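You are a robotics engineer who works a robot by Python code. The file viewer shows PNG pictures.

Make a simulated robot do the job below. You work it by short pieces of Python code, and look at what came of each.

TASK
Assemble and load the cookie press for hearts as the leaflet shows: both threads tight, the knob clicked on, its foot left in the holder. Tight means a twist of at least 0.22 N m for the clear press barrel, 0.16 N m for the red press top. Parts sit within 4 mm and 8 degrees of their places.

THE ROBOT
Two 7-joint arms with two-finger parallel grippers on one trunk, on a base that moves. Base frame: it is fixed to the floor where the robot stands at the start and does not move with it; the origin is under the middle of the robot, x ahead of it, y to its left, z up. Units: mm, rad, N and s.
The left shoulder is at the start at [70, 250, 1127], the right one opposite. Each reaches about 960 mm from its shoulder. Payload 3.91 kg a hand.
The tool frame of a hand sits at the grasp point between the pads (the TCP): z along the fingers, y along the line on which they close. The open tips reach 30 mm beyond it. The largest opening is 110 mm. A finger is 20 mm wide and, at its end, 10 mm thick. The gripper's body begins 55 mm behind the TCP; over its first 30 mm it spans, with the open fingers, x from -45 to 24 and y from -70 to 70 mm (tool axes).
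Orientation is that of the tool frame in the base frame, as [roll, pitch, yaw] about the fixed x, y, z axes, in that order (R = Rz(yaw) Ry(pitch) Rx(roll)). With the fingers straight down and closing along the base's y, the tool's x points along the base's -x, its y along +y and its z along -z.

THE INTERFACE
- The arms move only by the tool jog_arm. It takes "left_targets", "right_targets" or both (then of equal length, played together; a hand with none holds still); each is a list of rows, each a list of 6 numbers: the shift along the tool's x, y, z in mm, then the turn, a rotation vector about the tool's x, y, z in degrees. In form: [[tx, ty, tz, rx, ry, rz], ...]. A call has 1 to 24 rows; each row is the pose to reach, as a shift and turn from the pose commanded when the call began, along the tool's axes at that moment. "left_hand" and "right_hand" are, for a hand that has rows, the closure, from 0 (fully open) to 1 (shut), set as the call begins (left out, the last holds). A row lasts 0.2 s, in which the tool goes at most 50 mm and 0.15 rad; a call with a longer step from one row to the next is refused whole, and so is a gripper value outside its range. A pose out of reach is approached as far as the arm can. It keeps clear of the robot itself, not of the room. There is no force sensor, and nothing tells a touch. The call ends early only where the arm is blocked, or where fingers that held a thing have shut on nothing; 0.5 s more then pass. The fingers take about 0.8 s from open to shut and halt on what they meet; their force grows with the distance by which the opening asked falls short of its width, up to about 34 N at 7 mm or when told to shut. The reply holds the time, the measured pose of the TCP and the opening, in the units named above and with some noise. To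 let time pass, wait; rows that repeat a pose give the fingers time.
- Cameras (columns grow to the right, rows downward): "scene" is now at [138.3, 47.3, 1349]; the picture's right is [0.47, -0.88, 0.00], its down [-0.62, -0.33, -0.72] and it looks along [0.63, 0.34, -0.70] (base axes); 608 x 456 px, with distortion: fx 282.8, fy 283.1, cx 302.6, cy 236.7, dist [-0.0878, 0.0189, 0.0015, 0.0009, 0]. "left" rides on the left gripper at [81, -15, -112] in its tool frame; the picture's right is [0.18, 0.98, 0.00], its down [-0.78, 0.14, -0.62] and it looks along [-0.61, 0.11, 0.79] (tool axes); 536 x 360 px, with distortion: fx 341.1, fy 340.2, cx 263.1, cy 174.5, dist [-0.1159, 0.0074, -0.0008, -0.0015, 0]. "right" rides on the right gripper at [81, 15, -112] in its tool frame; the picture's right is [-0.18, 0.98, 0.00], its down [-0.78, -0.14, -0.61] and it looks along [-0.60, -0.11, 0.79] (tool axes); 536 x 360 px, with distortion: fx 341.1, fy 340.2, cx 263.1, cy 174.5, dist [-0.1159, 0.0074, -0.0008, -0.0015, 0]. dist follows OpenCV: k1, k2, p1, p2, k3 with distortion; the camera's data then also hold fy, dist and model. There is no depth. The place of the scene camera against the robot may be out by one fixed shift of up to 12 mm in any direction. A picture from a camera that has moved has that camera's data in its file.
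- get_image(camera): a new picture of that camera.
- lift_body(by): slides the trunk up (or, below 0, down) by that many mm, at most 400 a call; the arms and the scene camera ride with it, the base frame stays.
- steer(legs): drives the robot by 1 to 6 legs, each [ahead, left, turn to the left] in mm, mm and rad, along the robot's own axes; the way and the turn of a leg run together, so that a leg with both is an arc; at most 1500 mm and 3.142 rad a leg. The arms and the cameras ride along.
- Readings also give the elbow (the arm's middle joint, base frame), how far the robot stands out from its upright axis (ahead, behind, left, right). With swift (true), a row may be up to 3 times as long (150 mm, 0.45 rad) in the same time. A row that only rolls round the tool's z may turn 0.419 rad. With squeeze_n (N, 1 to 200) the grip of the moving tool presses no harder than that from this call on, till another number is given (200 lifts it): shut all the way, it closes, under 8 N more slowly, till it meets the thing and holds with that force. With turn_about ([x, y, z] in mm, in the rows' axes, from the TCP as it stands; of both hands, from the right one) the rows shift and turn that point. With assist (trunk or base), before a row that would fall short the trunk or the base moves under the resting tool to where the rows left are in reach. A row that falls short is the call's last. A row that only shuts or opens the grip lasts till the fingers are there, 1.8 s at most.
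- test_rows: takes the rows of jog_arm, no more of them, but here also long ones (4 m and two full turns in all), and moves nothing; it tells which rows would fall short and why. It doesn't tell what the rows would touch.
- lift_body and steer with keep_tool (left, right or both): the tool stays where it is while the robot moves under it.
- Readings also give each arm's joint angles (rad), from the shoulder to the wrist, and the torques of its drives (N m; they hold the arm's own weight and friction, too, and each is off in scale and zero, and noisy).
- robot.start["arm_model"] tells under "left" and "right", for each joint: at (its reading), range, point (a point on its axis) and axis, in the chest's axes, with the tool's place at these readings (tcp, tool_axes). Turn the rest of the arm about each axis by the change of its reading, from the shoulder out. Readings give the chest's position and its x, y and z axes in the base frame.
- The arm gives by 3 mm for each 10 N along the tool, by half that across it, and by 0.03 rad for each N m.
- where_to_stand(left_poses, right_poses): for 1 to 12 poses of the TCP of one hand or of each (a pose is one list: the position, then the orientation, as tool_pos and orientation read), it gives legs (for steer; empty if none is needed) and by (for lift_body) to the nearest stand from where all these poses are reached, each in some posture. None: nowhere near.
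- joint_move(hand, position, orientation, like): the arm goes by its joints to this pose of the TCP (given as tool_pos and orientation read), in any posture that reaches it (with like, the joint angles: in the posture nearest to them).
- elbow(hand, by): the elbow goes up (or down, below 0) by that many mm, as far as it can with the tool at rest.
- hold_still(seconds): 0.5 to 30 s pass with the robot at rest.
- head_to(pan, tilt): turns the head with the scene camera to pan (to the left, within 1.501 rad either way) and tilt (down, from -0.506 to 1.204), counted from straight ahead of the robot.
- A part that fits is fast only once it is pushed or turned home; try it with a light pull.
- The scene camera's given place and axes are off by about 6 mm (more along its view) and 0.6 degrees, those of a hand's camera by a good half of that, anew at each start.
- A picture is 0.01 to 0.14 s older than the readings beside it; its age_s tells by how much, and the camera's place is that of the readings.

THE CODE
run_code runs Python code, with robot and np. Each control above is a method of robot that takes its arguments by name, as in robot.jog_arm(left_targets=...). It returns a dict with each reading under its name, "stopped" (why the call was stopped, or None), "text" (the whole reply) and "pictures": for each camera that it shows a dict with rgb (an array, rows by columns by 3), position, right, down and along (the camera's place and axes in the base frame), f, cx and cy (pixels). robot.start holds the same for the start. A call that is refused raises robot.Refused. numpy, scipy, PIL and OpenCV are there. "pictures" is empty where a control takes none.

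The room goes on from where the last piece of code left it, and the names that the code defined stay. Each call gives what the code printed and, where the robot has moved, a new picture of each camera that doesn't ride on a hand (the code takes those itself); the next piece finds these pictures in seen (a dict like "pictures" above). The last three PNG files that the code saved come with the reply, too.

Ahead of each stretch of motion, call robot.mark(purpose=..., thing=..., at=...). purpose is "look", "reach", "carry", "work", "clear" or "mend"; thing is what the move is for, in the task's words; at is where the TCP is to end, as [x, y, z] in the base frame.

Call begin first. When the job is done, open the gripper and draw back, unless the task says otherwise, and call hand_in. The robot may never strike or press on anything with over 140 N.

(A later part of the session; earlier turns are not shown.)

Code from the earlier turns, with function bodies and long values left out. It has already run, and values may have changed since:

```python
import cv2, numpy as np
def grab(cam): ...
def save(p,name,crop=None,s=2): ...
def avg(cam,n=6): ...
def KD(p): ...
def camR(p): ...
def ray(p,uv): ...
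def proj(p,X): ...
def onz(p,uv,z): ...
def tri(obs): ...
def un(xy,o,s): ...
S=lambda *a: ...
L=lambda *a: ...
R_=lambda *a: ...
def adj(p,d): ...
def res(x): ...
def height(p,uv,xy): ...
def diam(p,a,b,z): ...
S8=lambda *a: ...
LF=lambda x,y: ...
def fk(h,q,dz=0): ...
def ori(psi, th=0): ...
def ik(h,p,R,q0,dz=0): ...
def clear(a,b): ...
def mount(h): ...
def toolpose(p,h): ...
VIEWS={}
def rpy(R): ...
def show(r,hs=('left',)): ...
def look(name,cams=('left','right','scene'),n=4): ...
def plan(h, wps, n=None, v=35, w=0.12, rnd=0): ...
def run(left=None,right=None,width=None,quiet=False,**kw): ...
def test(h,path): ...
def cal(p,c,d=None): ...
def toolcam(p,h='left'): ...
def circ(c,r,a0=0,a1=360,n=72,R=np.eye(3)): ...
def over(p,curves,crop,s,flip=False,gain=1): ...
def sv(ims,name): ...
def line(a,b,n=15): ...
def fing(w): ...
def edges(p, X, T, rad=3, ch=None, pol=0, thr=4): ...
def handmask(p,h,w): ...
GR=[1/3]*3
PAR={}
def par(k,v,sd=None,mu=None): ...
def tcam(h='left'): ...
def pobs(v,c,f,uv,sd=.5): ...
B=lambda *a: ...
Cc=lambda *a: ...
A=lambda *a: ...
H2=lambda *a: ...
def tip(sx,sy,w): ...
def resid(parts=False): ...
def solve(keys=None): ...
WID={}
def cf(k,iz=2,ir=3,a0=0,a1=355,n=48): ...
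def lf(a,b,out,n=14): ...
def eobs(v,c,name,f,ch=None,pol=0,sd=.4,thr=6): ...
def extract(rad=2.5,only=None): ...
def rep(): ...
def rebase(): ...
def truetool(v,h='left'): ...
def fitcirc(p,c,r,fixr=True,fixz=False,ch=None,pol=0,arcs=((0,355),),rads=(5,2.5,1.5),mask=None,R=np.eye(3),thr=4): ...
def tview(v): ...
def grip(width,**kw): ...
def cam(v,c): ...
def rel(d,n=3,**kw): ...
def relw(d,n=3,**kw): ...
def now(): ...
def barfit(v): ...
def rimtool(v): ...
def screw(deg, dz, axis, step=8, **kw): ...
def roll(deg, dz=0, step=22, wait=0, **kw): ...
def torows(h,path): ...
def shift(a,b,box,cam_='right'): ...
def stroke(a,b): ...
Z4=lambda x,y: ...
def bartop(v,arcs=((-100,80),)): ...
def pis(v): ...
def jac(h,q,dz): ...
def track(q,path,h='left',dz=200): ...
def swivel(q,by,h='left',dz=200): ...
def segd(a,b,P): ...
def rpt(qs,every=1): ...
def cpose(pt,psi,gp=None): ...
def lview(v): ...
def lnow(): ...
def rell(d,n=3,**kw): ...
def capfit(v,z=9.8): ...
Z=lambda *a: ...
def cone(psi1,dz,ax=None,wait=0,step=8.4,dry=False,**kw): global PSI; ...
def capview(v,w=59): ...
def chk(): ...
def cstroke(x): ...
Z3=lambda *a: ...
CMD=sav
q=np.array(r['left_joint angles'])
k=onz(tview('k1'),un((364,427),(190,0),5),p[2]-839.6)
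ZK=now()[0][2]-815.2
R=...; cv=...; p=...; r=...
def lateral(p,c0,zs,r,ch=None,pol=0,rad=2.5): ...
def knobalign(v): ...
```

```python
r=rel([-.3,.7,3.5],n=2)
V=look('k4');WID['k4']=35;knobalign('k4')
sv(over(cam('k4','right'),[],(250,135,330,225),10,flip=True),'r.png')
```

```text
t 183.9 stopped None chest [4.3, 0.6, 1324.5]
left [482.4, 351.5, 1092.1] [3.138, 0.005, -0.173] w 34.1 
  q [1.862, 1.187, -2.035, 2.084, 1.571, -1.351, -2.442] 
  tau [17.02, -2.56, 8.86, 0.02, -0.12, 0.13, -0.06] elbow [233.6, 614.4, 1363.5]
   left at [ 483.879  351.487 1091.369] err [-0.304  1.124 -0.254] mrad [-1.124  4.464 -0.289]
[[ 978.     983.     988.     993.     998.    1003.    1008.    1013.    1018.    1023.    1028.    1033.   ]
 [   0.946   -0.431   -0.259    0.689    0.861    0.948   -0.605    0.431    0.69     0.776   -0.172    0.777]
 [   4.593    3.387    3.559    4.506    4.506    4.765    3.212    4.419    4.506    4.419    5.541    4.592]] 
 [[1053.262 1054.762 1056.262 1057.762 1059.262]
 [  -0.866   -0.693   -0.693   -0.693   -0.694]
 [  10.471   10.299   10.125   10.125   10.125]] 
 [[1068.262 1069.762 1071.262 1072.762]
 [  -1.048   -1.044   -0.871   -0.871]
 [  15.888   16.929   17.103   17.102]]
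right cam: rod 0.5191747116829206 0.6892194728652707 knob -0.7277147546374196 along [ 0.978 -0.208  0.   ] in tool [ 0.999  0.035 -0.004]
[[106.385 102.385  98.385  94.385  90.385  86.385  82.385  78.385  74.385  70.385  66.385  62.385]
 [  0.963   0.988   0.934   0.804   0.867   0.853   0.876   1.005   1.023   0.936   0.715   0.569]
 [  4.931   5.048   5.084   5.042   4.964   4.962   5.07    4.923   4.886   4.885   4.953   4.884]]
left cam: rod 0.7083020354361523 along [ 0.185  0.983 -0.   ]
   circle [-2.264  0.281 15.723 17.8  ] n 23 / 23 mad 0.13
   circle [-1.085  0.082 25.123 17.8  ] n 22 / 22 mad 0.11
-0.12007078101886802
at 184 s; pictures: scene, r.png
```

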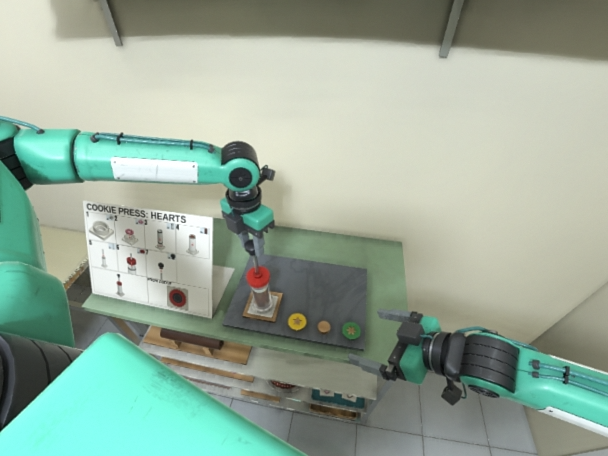

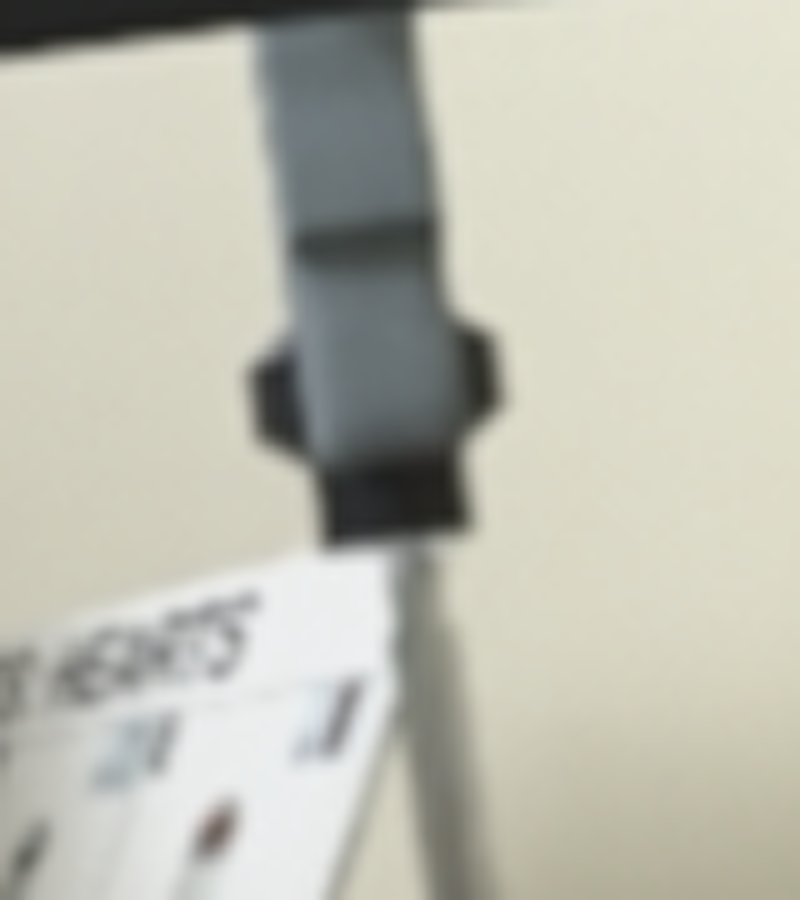

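```python
r=rel([1.0,.5,1],n=2)
V=look('k5');WID['k5']=35
def fixr(v):
    for k in['position','right','down','along']: VIEWS[v]['right'][k]=VIEWS['k3']['right'][k]
fixr('k5');knobalign('k5')
sv(over(cam('k5','right'),[],(250,135,330,225),10,flip=True),'r.png')
```

```text
t 184.6 stopped None chest [4.3, 0.6, 1324.5]
left [485.6, 348.6, 1090.9] [3.138, 0.005, -0.173] w 34.1 
  q [1.859, 1.182, -2.035, 2.08, 1.571, -1.347, -2.442] 
  tau [17.26, -3.33, 8.71, -0.31, -0.15, 0.16, -0.02] elbow [234.6, 614.2, 1364.4]
   left at [ 485.555  351.174 1089.387] err [ 0.474  1.478 -1.235] mrad [-1.406  4.683  0.693]
[[ 978.     983.     988.     993.     998.    1003.    1008.    1013.    1018.    1023.    1028.    1033.   ]
 [   0.086   -1.29    -1.205   -0.603    0.172    0.086   -0.       0.086   -0.       0.258   -0.862    0.259]
 [   4.592    3.388    3.645    4.075    4.678    4.592    4.678    4.419    4.505    4.419    5.539    4.591]] 
 [[1051.671 1053.171 1054.671 1056.171 1057.671]
 [   0.433    0.519    0.519    0.519    0.519]
 [  10.387   10.128   10.128   10.128   10.128]] 
 [[1066.671 1068.171 1069.671 1071.171]
 [   0.86     0.604    0.431    0.345]
 [  15.722   16.848   17.021   17.107]]
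right cam: rod 0.25142646498995447 0.042773263652237326 knob 0.5015911095465186 along [ 0.978 -0.209  0.   ] in tool [ 0.999  0.036 -0.004]
[[104.794 100.794  96.794  92.794  88.794  84.794  80.794  76.794  72.794  68.794  64.794  60.794]
 [ -0.08   -0.039  -0.039  -0.076  -0.112  -0.111  -0.072  -0.036  -0.     -0.034  -0.034  -0.299]
 [  4.77    4.732   4.734   4.698   4.663   4.666   4.705   4.743   4.71    4.678   4.613   5.016]]
left cam: rod -0.1322074929059347 along [ 0.185  0.983 -0.   ]
   circle [-2.275  0.269 15.723 17.8  ] n 23 / 23 mad 0.13
   circle [-1.086  0.071 25.123 17.8  ] n 21 / 22 mad 0.12
-0.13106994503301428
at 185 s; pictures: scene, r.png
```

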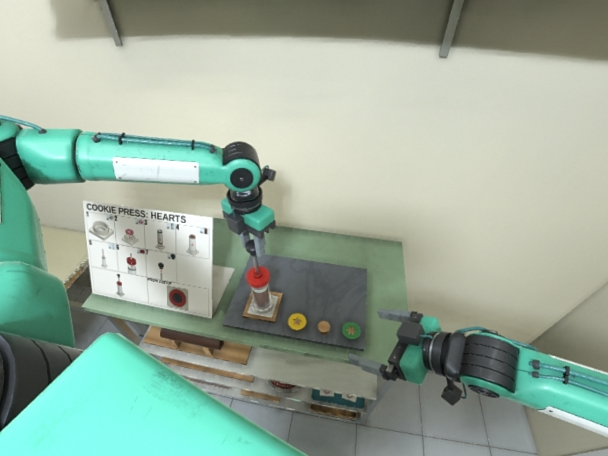

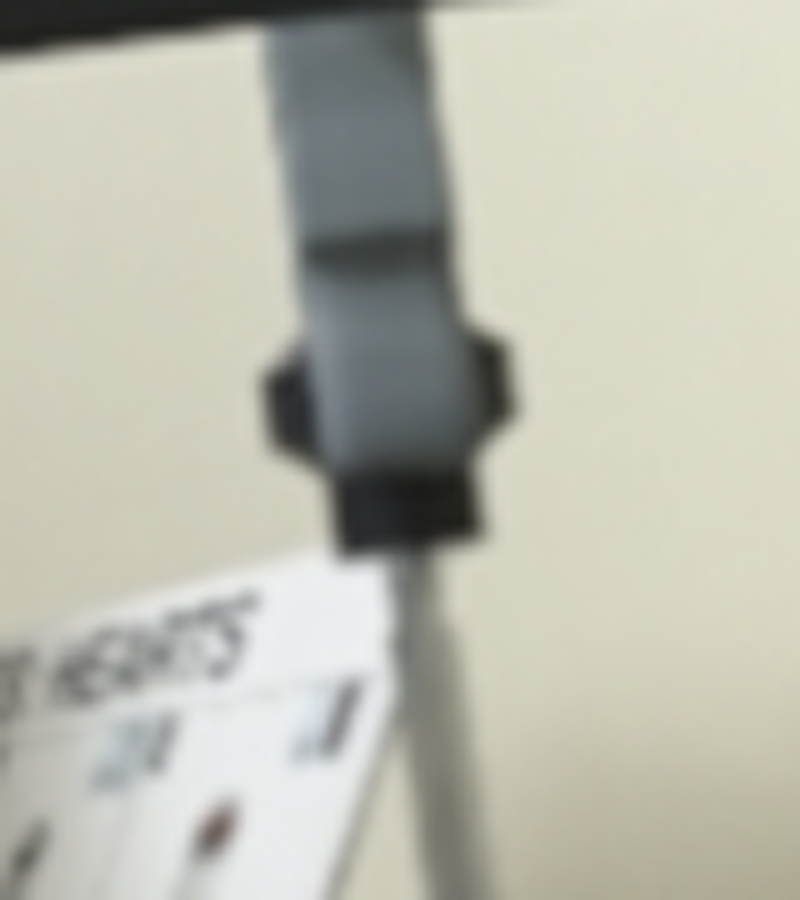

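```python
robot.mark(purpose='work',thing='knob',at=[485.5,350.5,1077.5])
r=rel([0,0,13],n=6)
def kview(v):
    V=look(v);WID[v]=35;fixr(v);p,R=now();print('tcp',p,'knob bottom',p[2]-ZK,'cmd',CMD['left'][0])
    k=fitcirc(tview(v),[-1,0,ZK-24.4],17.8,fixz=True,arcs=((125,215),),ch=GR,pol=1)
kview('k6')
sv([over(cam(v,'right'),[],(255,135,325,215),10,flip=True) for v in['k3','k6']],'r.png')
```

```text
t 186.3 stopped None chest [4.9, 0.1, 1324.9]
left [484.9, 349.8, 1080.7] [-3.141, 0.007, -0.173] w 34.1 
  q [1.836, 1.173, -2.04, 2.072, 1.553, -1.33, -2.438] 
  tau [15.74, -2.6, 8.01, -0.09, -0.09, 0.34, -0.12] elbow [237.9, 611.5, 1361.9]
   left at [ 485.868  351.734 1079.599] err [0.787 2.037 1.977] mrad [2.445 7.254 0.337]
tcp [ 485.584  350.967 1079.8  ] knob bottom 1039.6769005581423 cmd [ 485.081  349.697 1077.623]
   circle [-2.291  0.32  15.723 17.8  ] n 23 / 23 mad 0.12
at 186 s; pictures: scene, r.png
```

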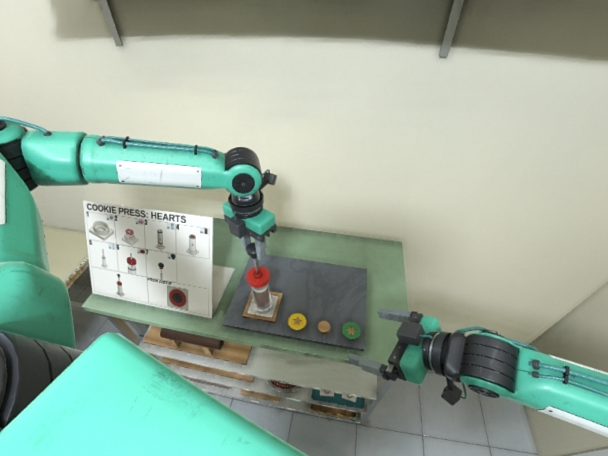

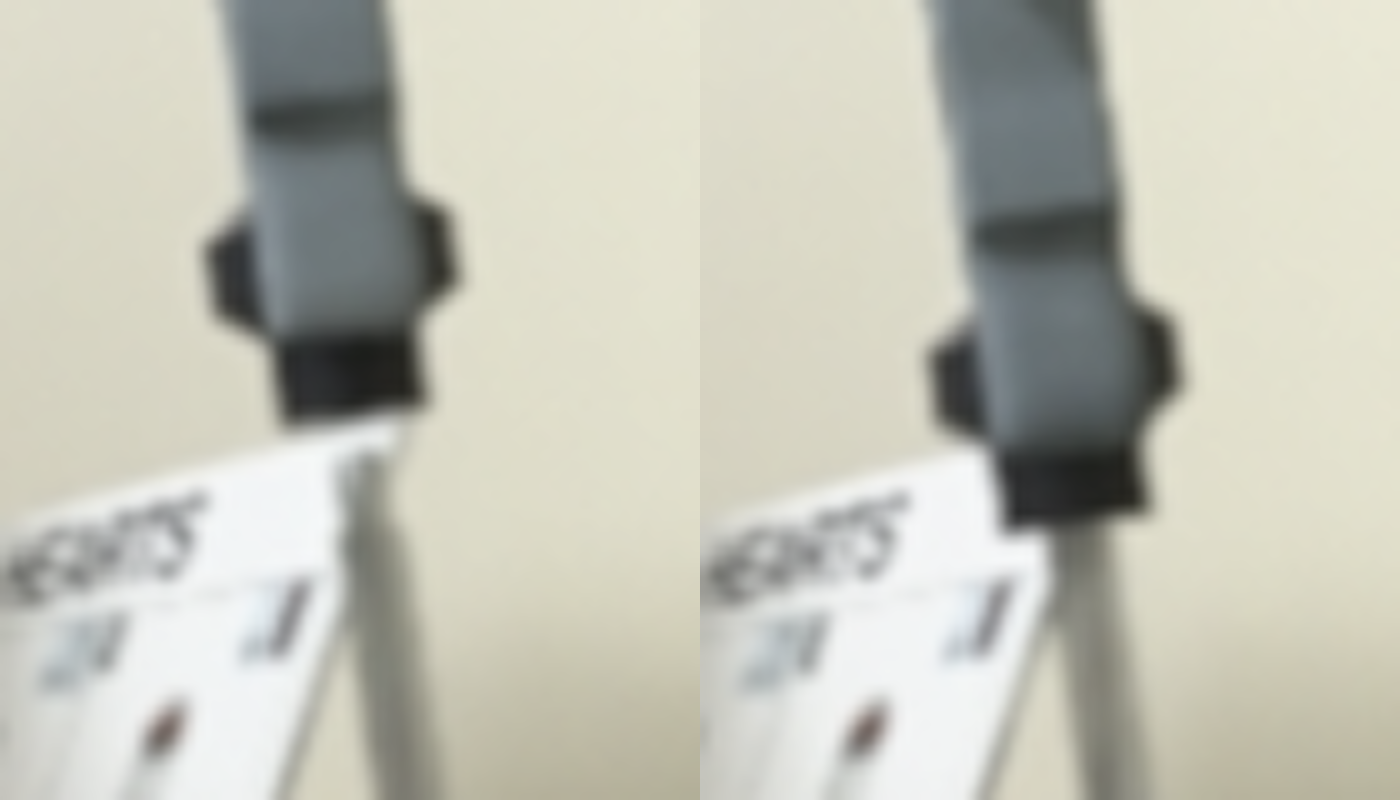

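```python
r=rel([0,0,4.5],n=3)
kview('k7')
print(shift('k6','k7',(272,158,305,190)),shift('k3','k7',(255,65,290,85)))
sv([over(cam(v,'right'),[],(240,55,325,215),6,flip=True) for v in['k3','k6','k7']],'r.png')
```

```text
t 187.1 stopped None chest [2.8, 0.7, 1326.3]
left [485.2, 349.4, 1080.6] [-3.14, 0.006, -0.174] w 34.1 
  q [1.833, 1.171, -2.039, 2.068, 1.552, -1.328, -2.438] 
  tau [10.82, -3.22, 4.67, 0.18, -0.24, 0.82, -0.05] elbow [238.5, 610.1, 1361.7]
   left at [ 484.486  350.284 1079.211] err [-0.595  0.588  6.088] mrad [2.179 6.192 0.579]
tcp [ 485.043  350.042 1079.556] knob bottom 1039.4327770833852 cmd [ 485.081  349.697 1073.123]
   circle [-2.314  0.274 15.723 17.8  ] n 23 / 23 mad 0.13
[-0.595 -0.301] [-0.767 -0.227]
at 187 s; pictures: scene, r.png
```

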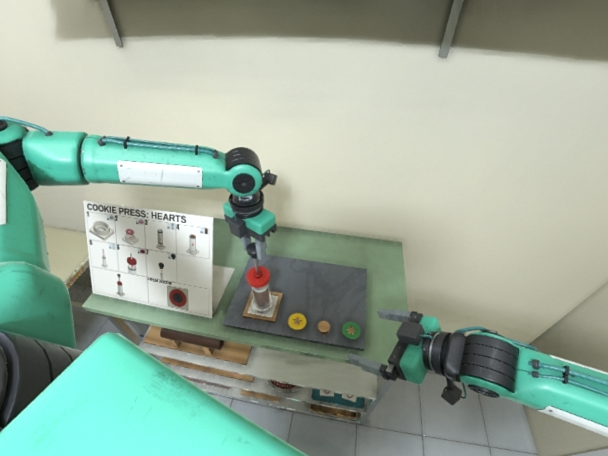

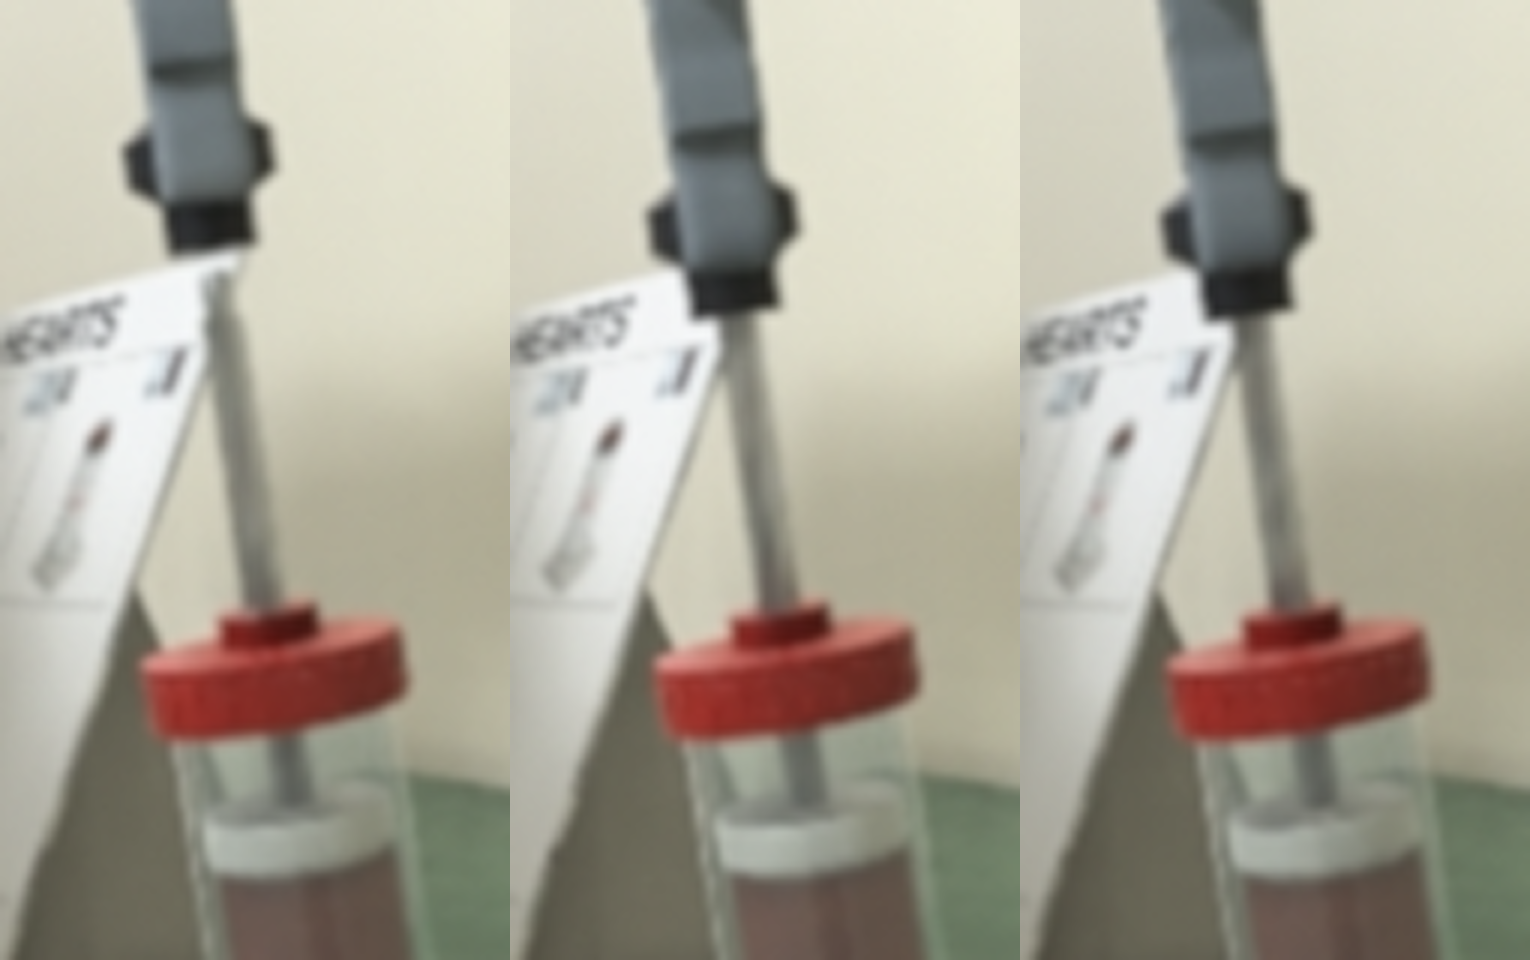

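```python
t=tview('p5');print(height(t,un((322,877),(200,0),5),[0,0]),height(t,un((322,748),(200,0),5),[4.77,-.9]))
r=rel([0,0,-14.5],n=5)
kview('k8')
sv([over(cam(v,'right'),[],(232,0,325,215),5,flip=True) for v in['k7','k8']],'r.png')
```

```text
[ 0.018  0.096 -8.444] [ 4.808 -0.699  1.378]
t 188.4 stopped None chest [4.0, 2.0, 1326.0]
left [484.7, 350.4, 1087.2] [3.141, 0.004, -0.173] w 34.1 
  q [1.866, 1.178, -2.051, 2.079, 1.569, -1.335, -2.442] 
  tau [17.64, -2.77, 9.33, -0.2, 0.01, 0.04, -0.05] elbow [237.4, 613.2, 1367.6]
   left at [ 486.241  350.037 1087.522] err [ 1.16   0.341 -0.1  ] mrad [-0.136  3.905  0.441]
tcp [ 485.671  350.419 1087.011] knob bottom 1046.8883957460862 cmd [ 485.081  349.697 1087.623]
   circle [-2.333  0.279 15.723 17.8  ] n 23 / 23 mad 0.13
at 188 s; pictures: scene, r.png
```

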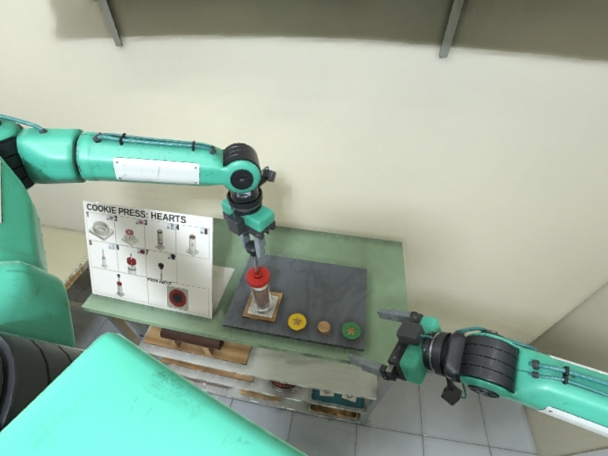

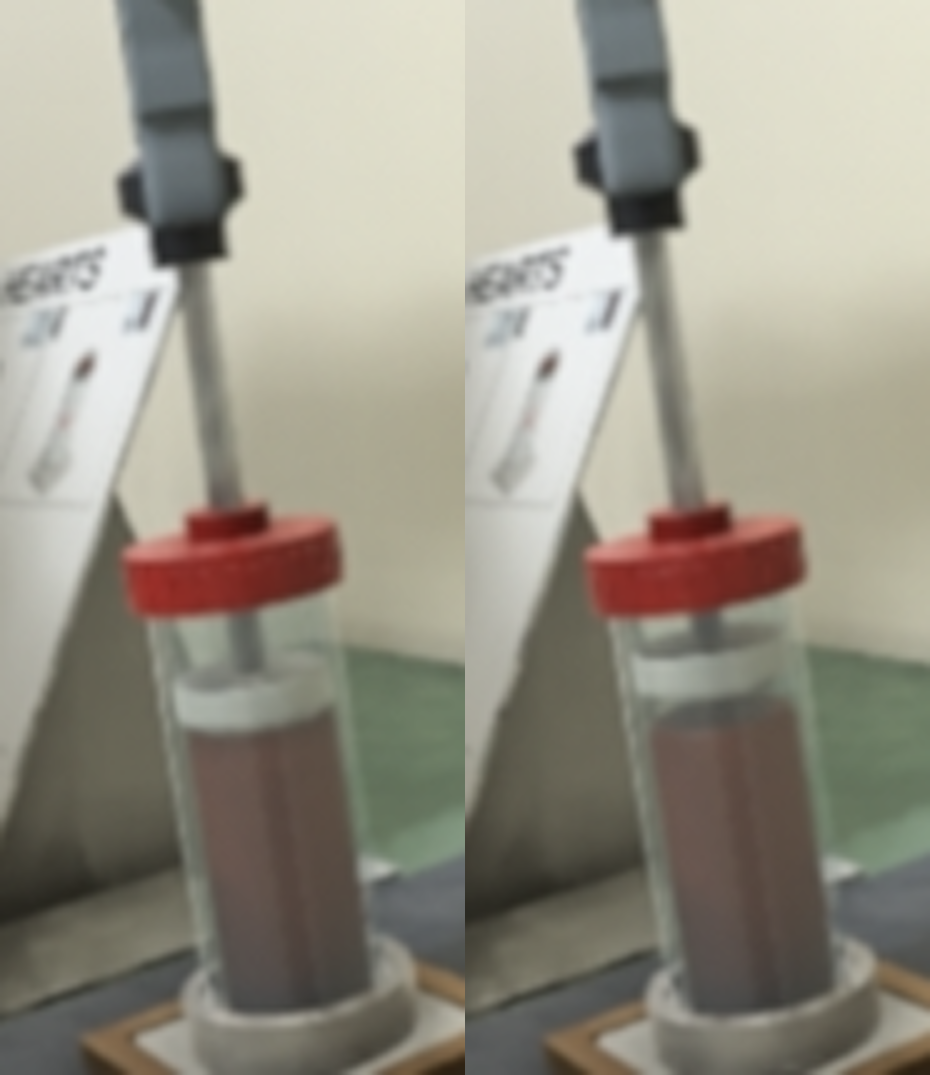

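```python
r=rel([0,0,9.5],n=4)
kview('k9')
robot.mark(purpose='clear',thing='knob',at=[430,370,1170])
p,R=CMD['left']
r=run([(p,R)]*2+plan('left',[(p+[0,0,55],None),((430,370,1170),None)],rnd=15,v=28),width=110)
V=look('end',n=8);fixr('end')
sv([over(cam(v,'right'),[],(215,0,325,215),5,flip=True) for v in['k7','end']],'r.png')
sv([over(cam(v,'scene'),[],(70,190,420,375),2.5) for v in['v1','end']],'s.png')
save(V['left'],'l.png')
print(shift('k7','end',(255,65,290,85)),shift('k3','end',(240,2,300,25)))
```

```text
t 189.5 stopped None chest [3.7, 1.9, 1326.1]
left [485.2, 350.4, 1079.0] [3.141, 0.004, -0.173] w 34.1 
  q [1.847, 1.175, -2.056, 2.075, 1.555, -1.321, -2.438] 
  tau [16.53, -3.33, 8.71, -0.13, -0.06, 0.05, -0.08] elbow [237.8, 611.5, 1364.9]
   left at [ 485.131  350.544 1078.305] err [0.05  0.848 0.182] mrad [-0.322  4.896  0.103]
tcp [ 485.365  350.672 1078.302] knob bottom 1038.179462807851 cmd [ 485.081  349.697 1078.123]
   circle [-2.315  0.304 15.723 17.8  ] n 23 / 23 mad 0.15
t 192.0 stopped None chest [3.6, 2.1, 1326.4]
left [429.8, 370.5, 1171.7] [-3.14, 0.002, -0.175] w 110.2 
  q [2.033, 1.347, -1.97, 2.225, 1.681, -1.552, -2.459] 
  tau [13.07, -6.6, 8.45, -0.89, 0.05, 0.02, -0.05] elbow [170.6, 633.7, 1366.4]
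   left at [ 431.537  370.812 1170.551] err [1.537 0.812 0.551] mrad [-0.527  3.045 -0.995]
[0.71  0.381] [-0.028  0.109]
at 192 s; pictures: scene, r.png, s.png, l.png
```

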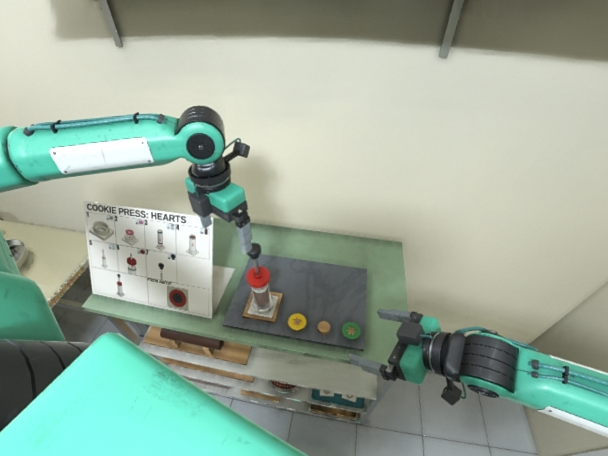

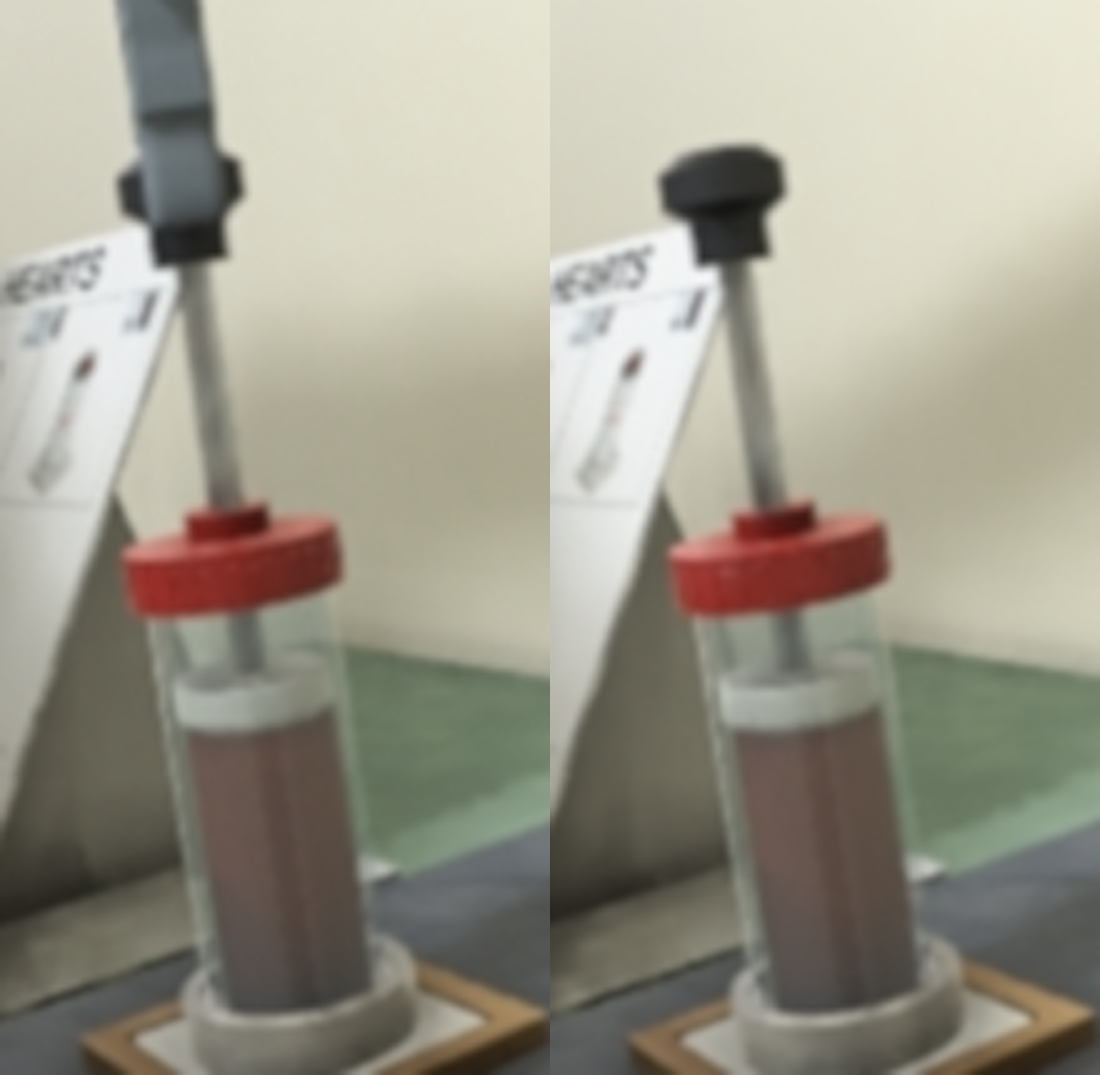

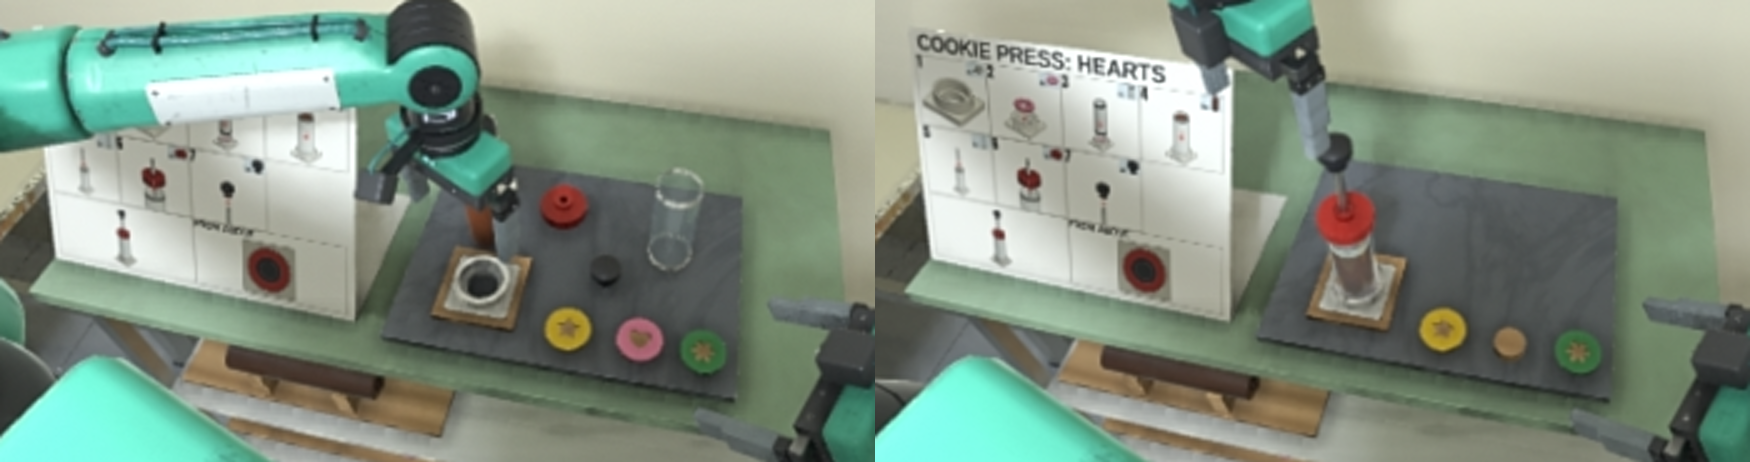

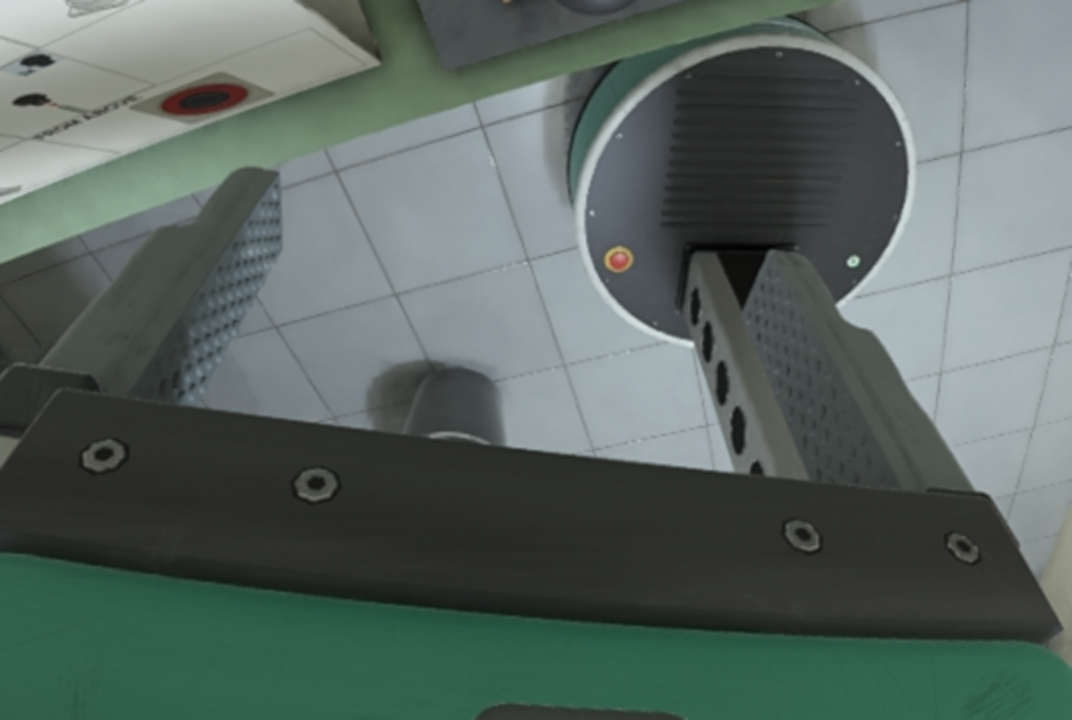

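Request:
hand_in()

```text
Handed in.
```

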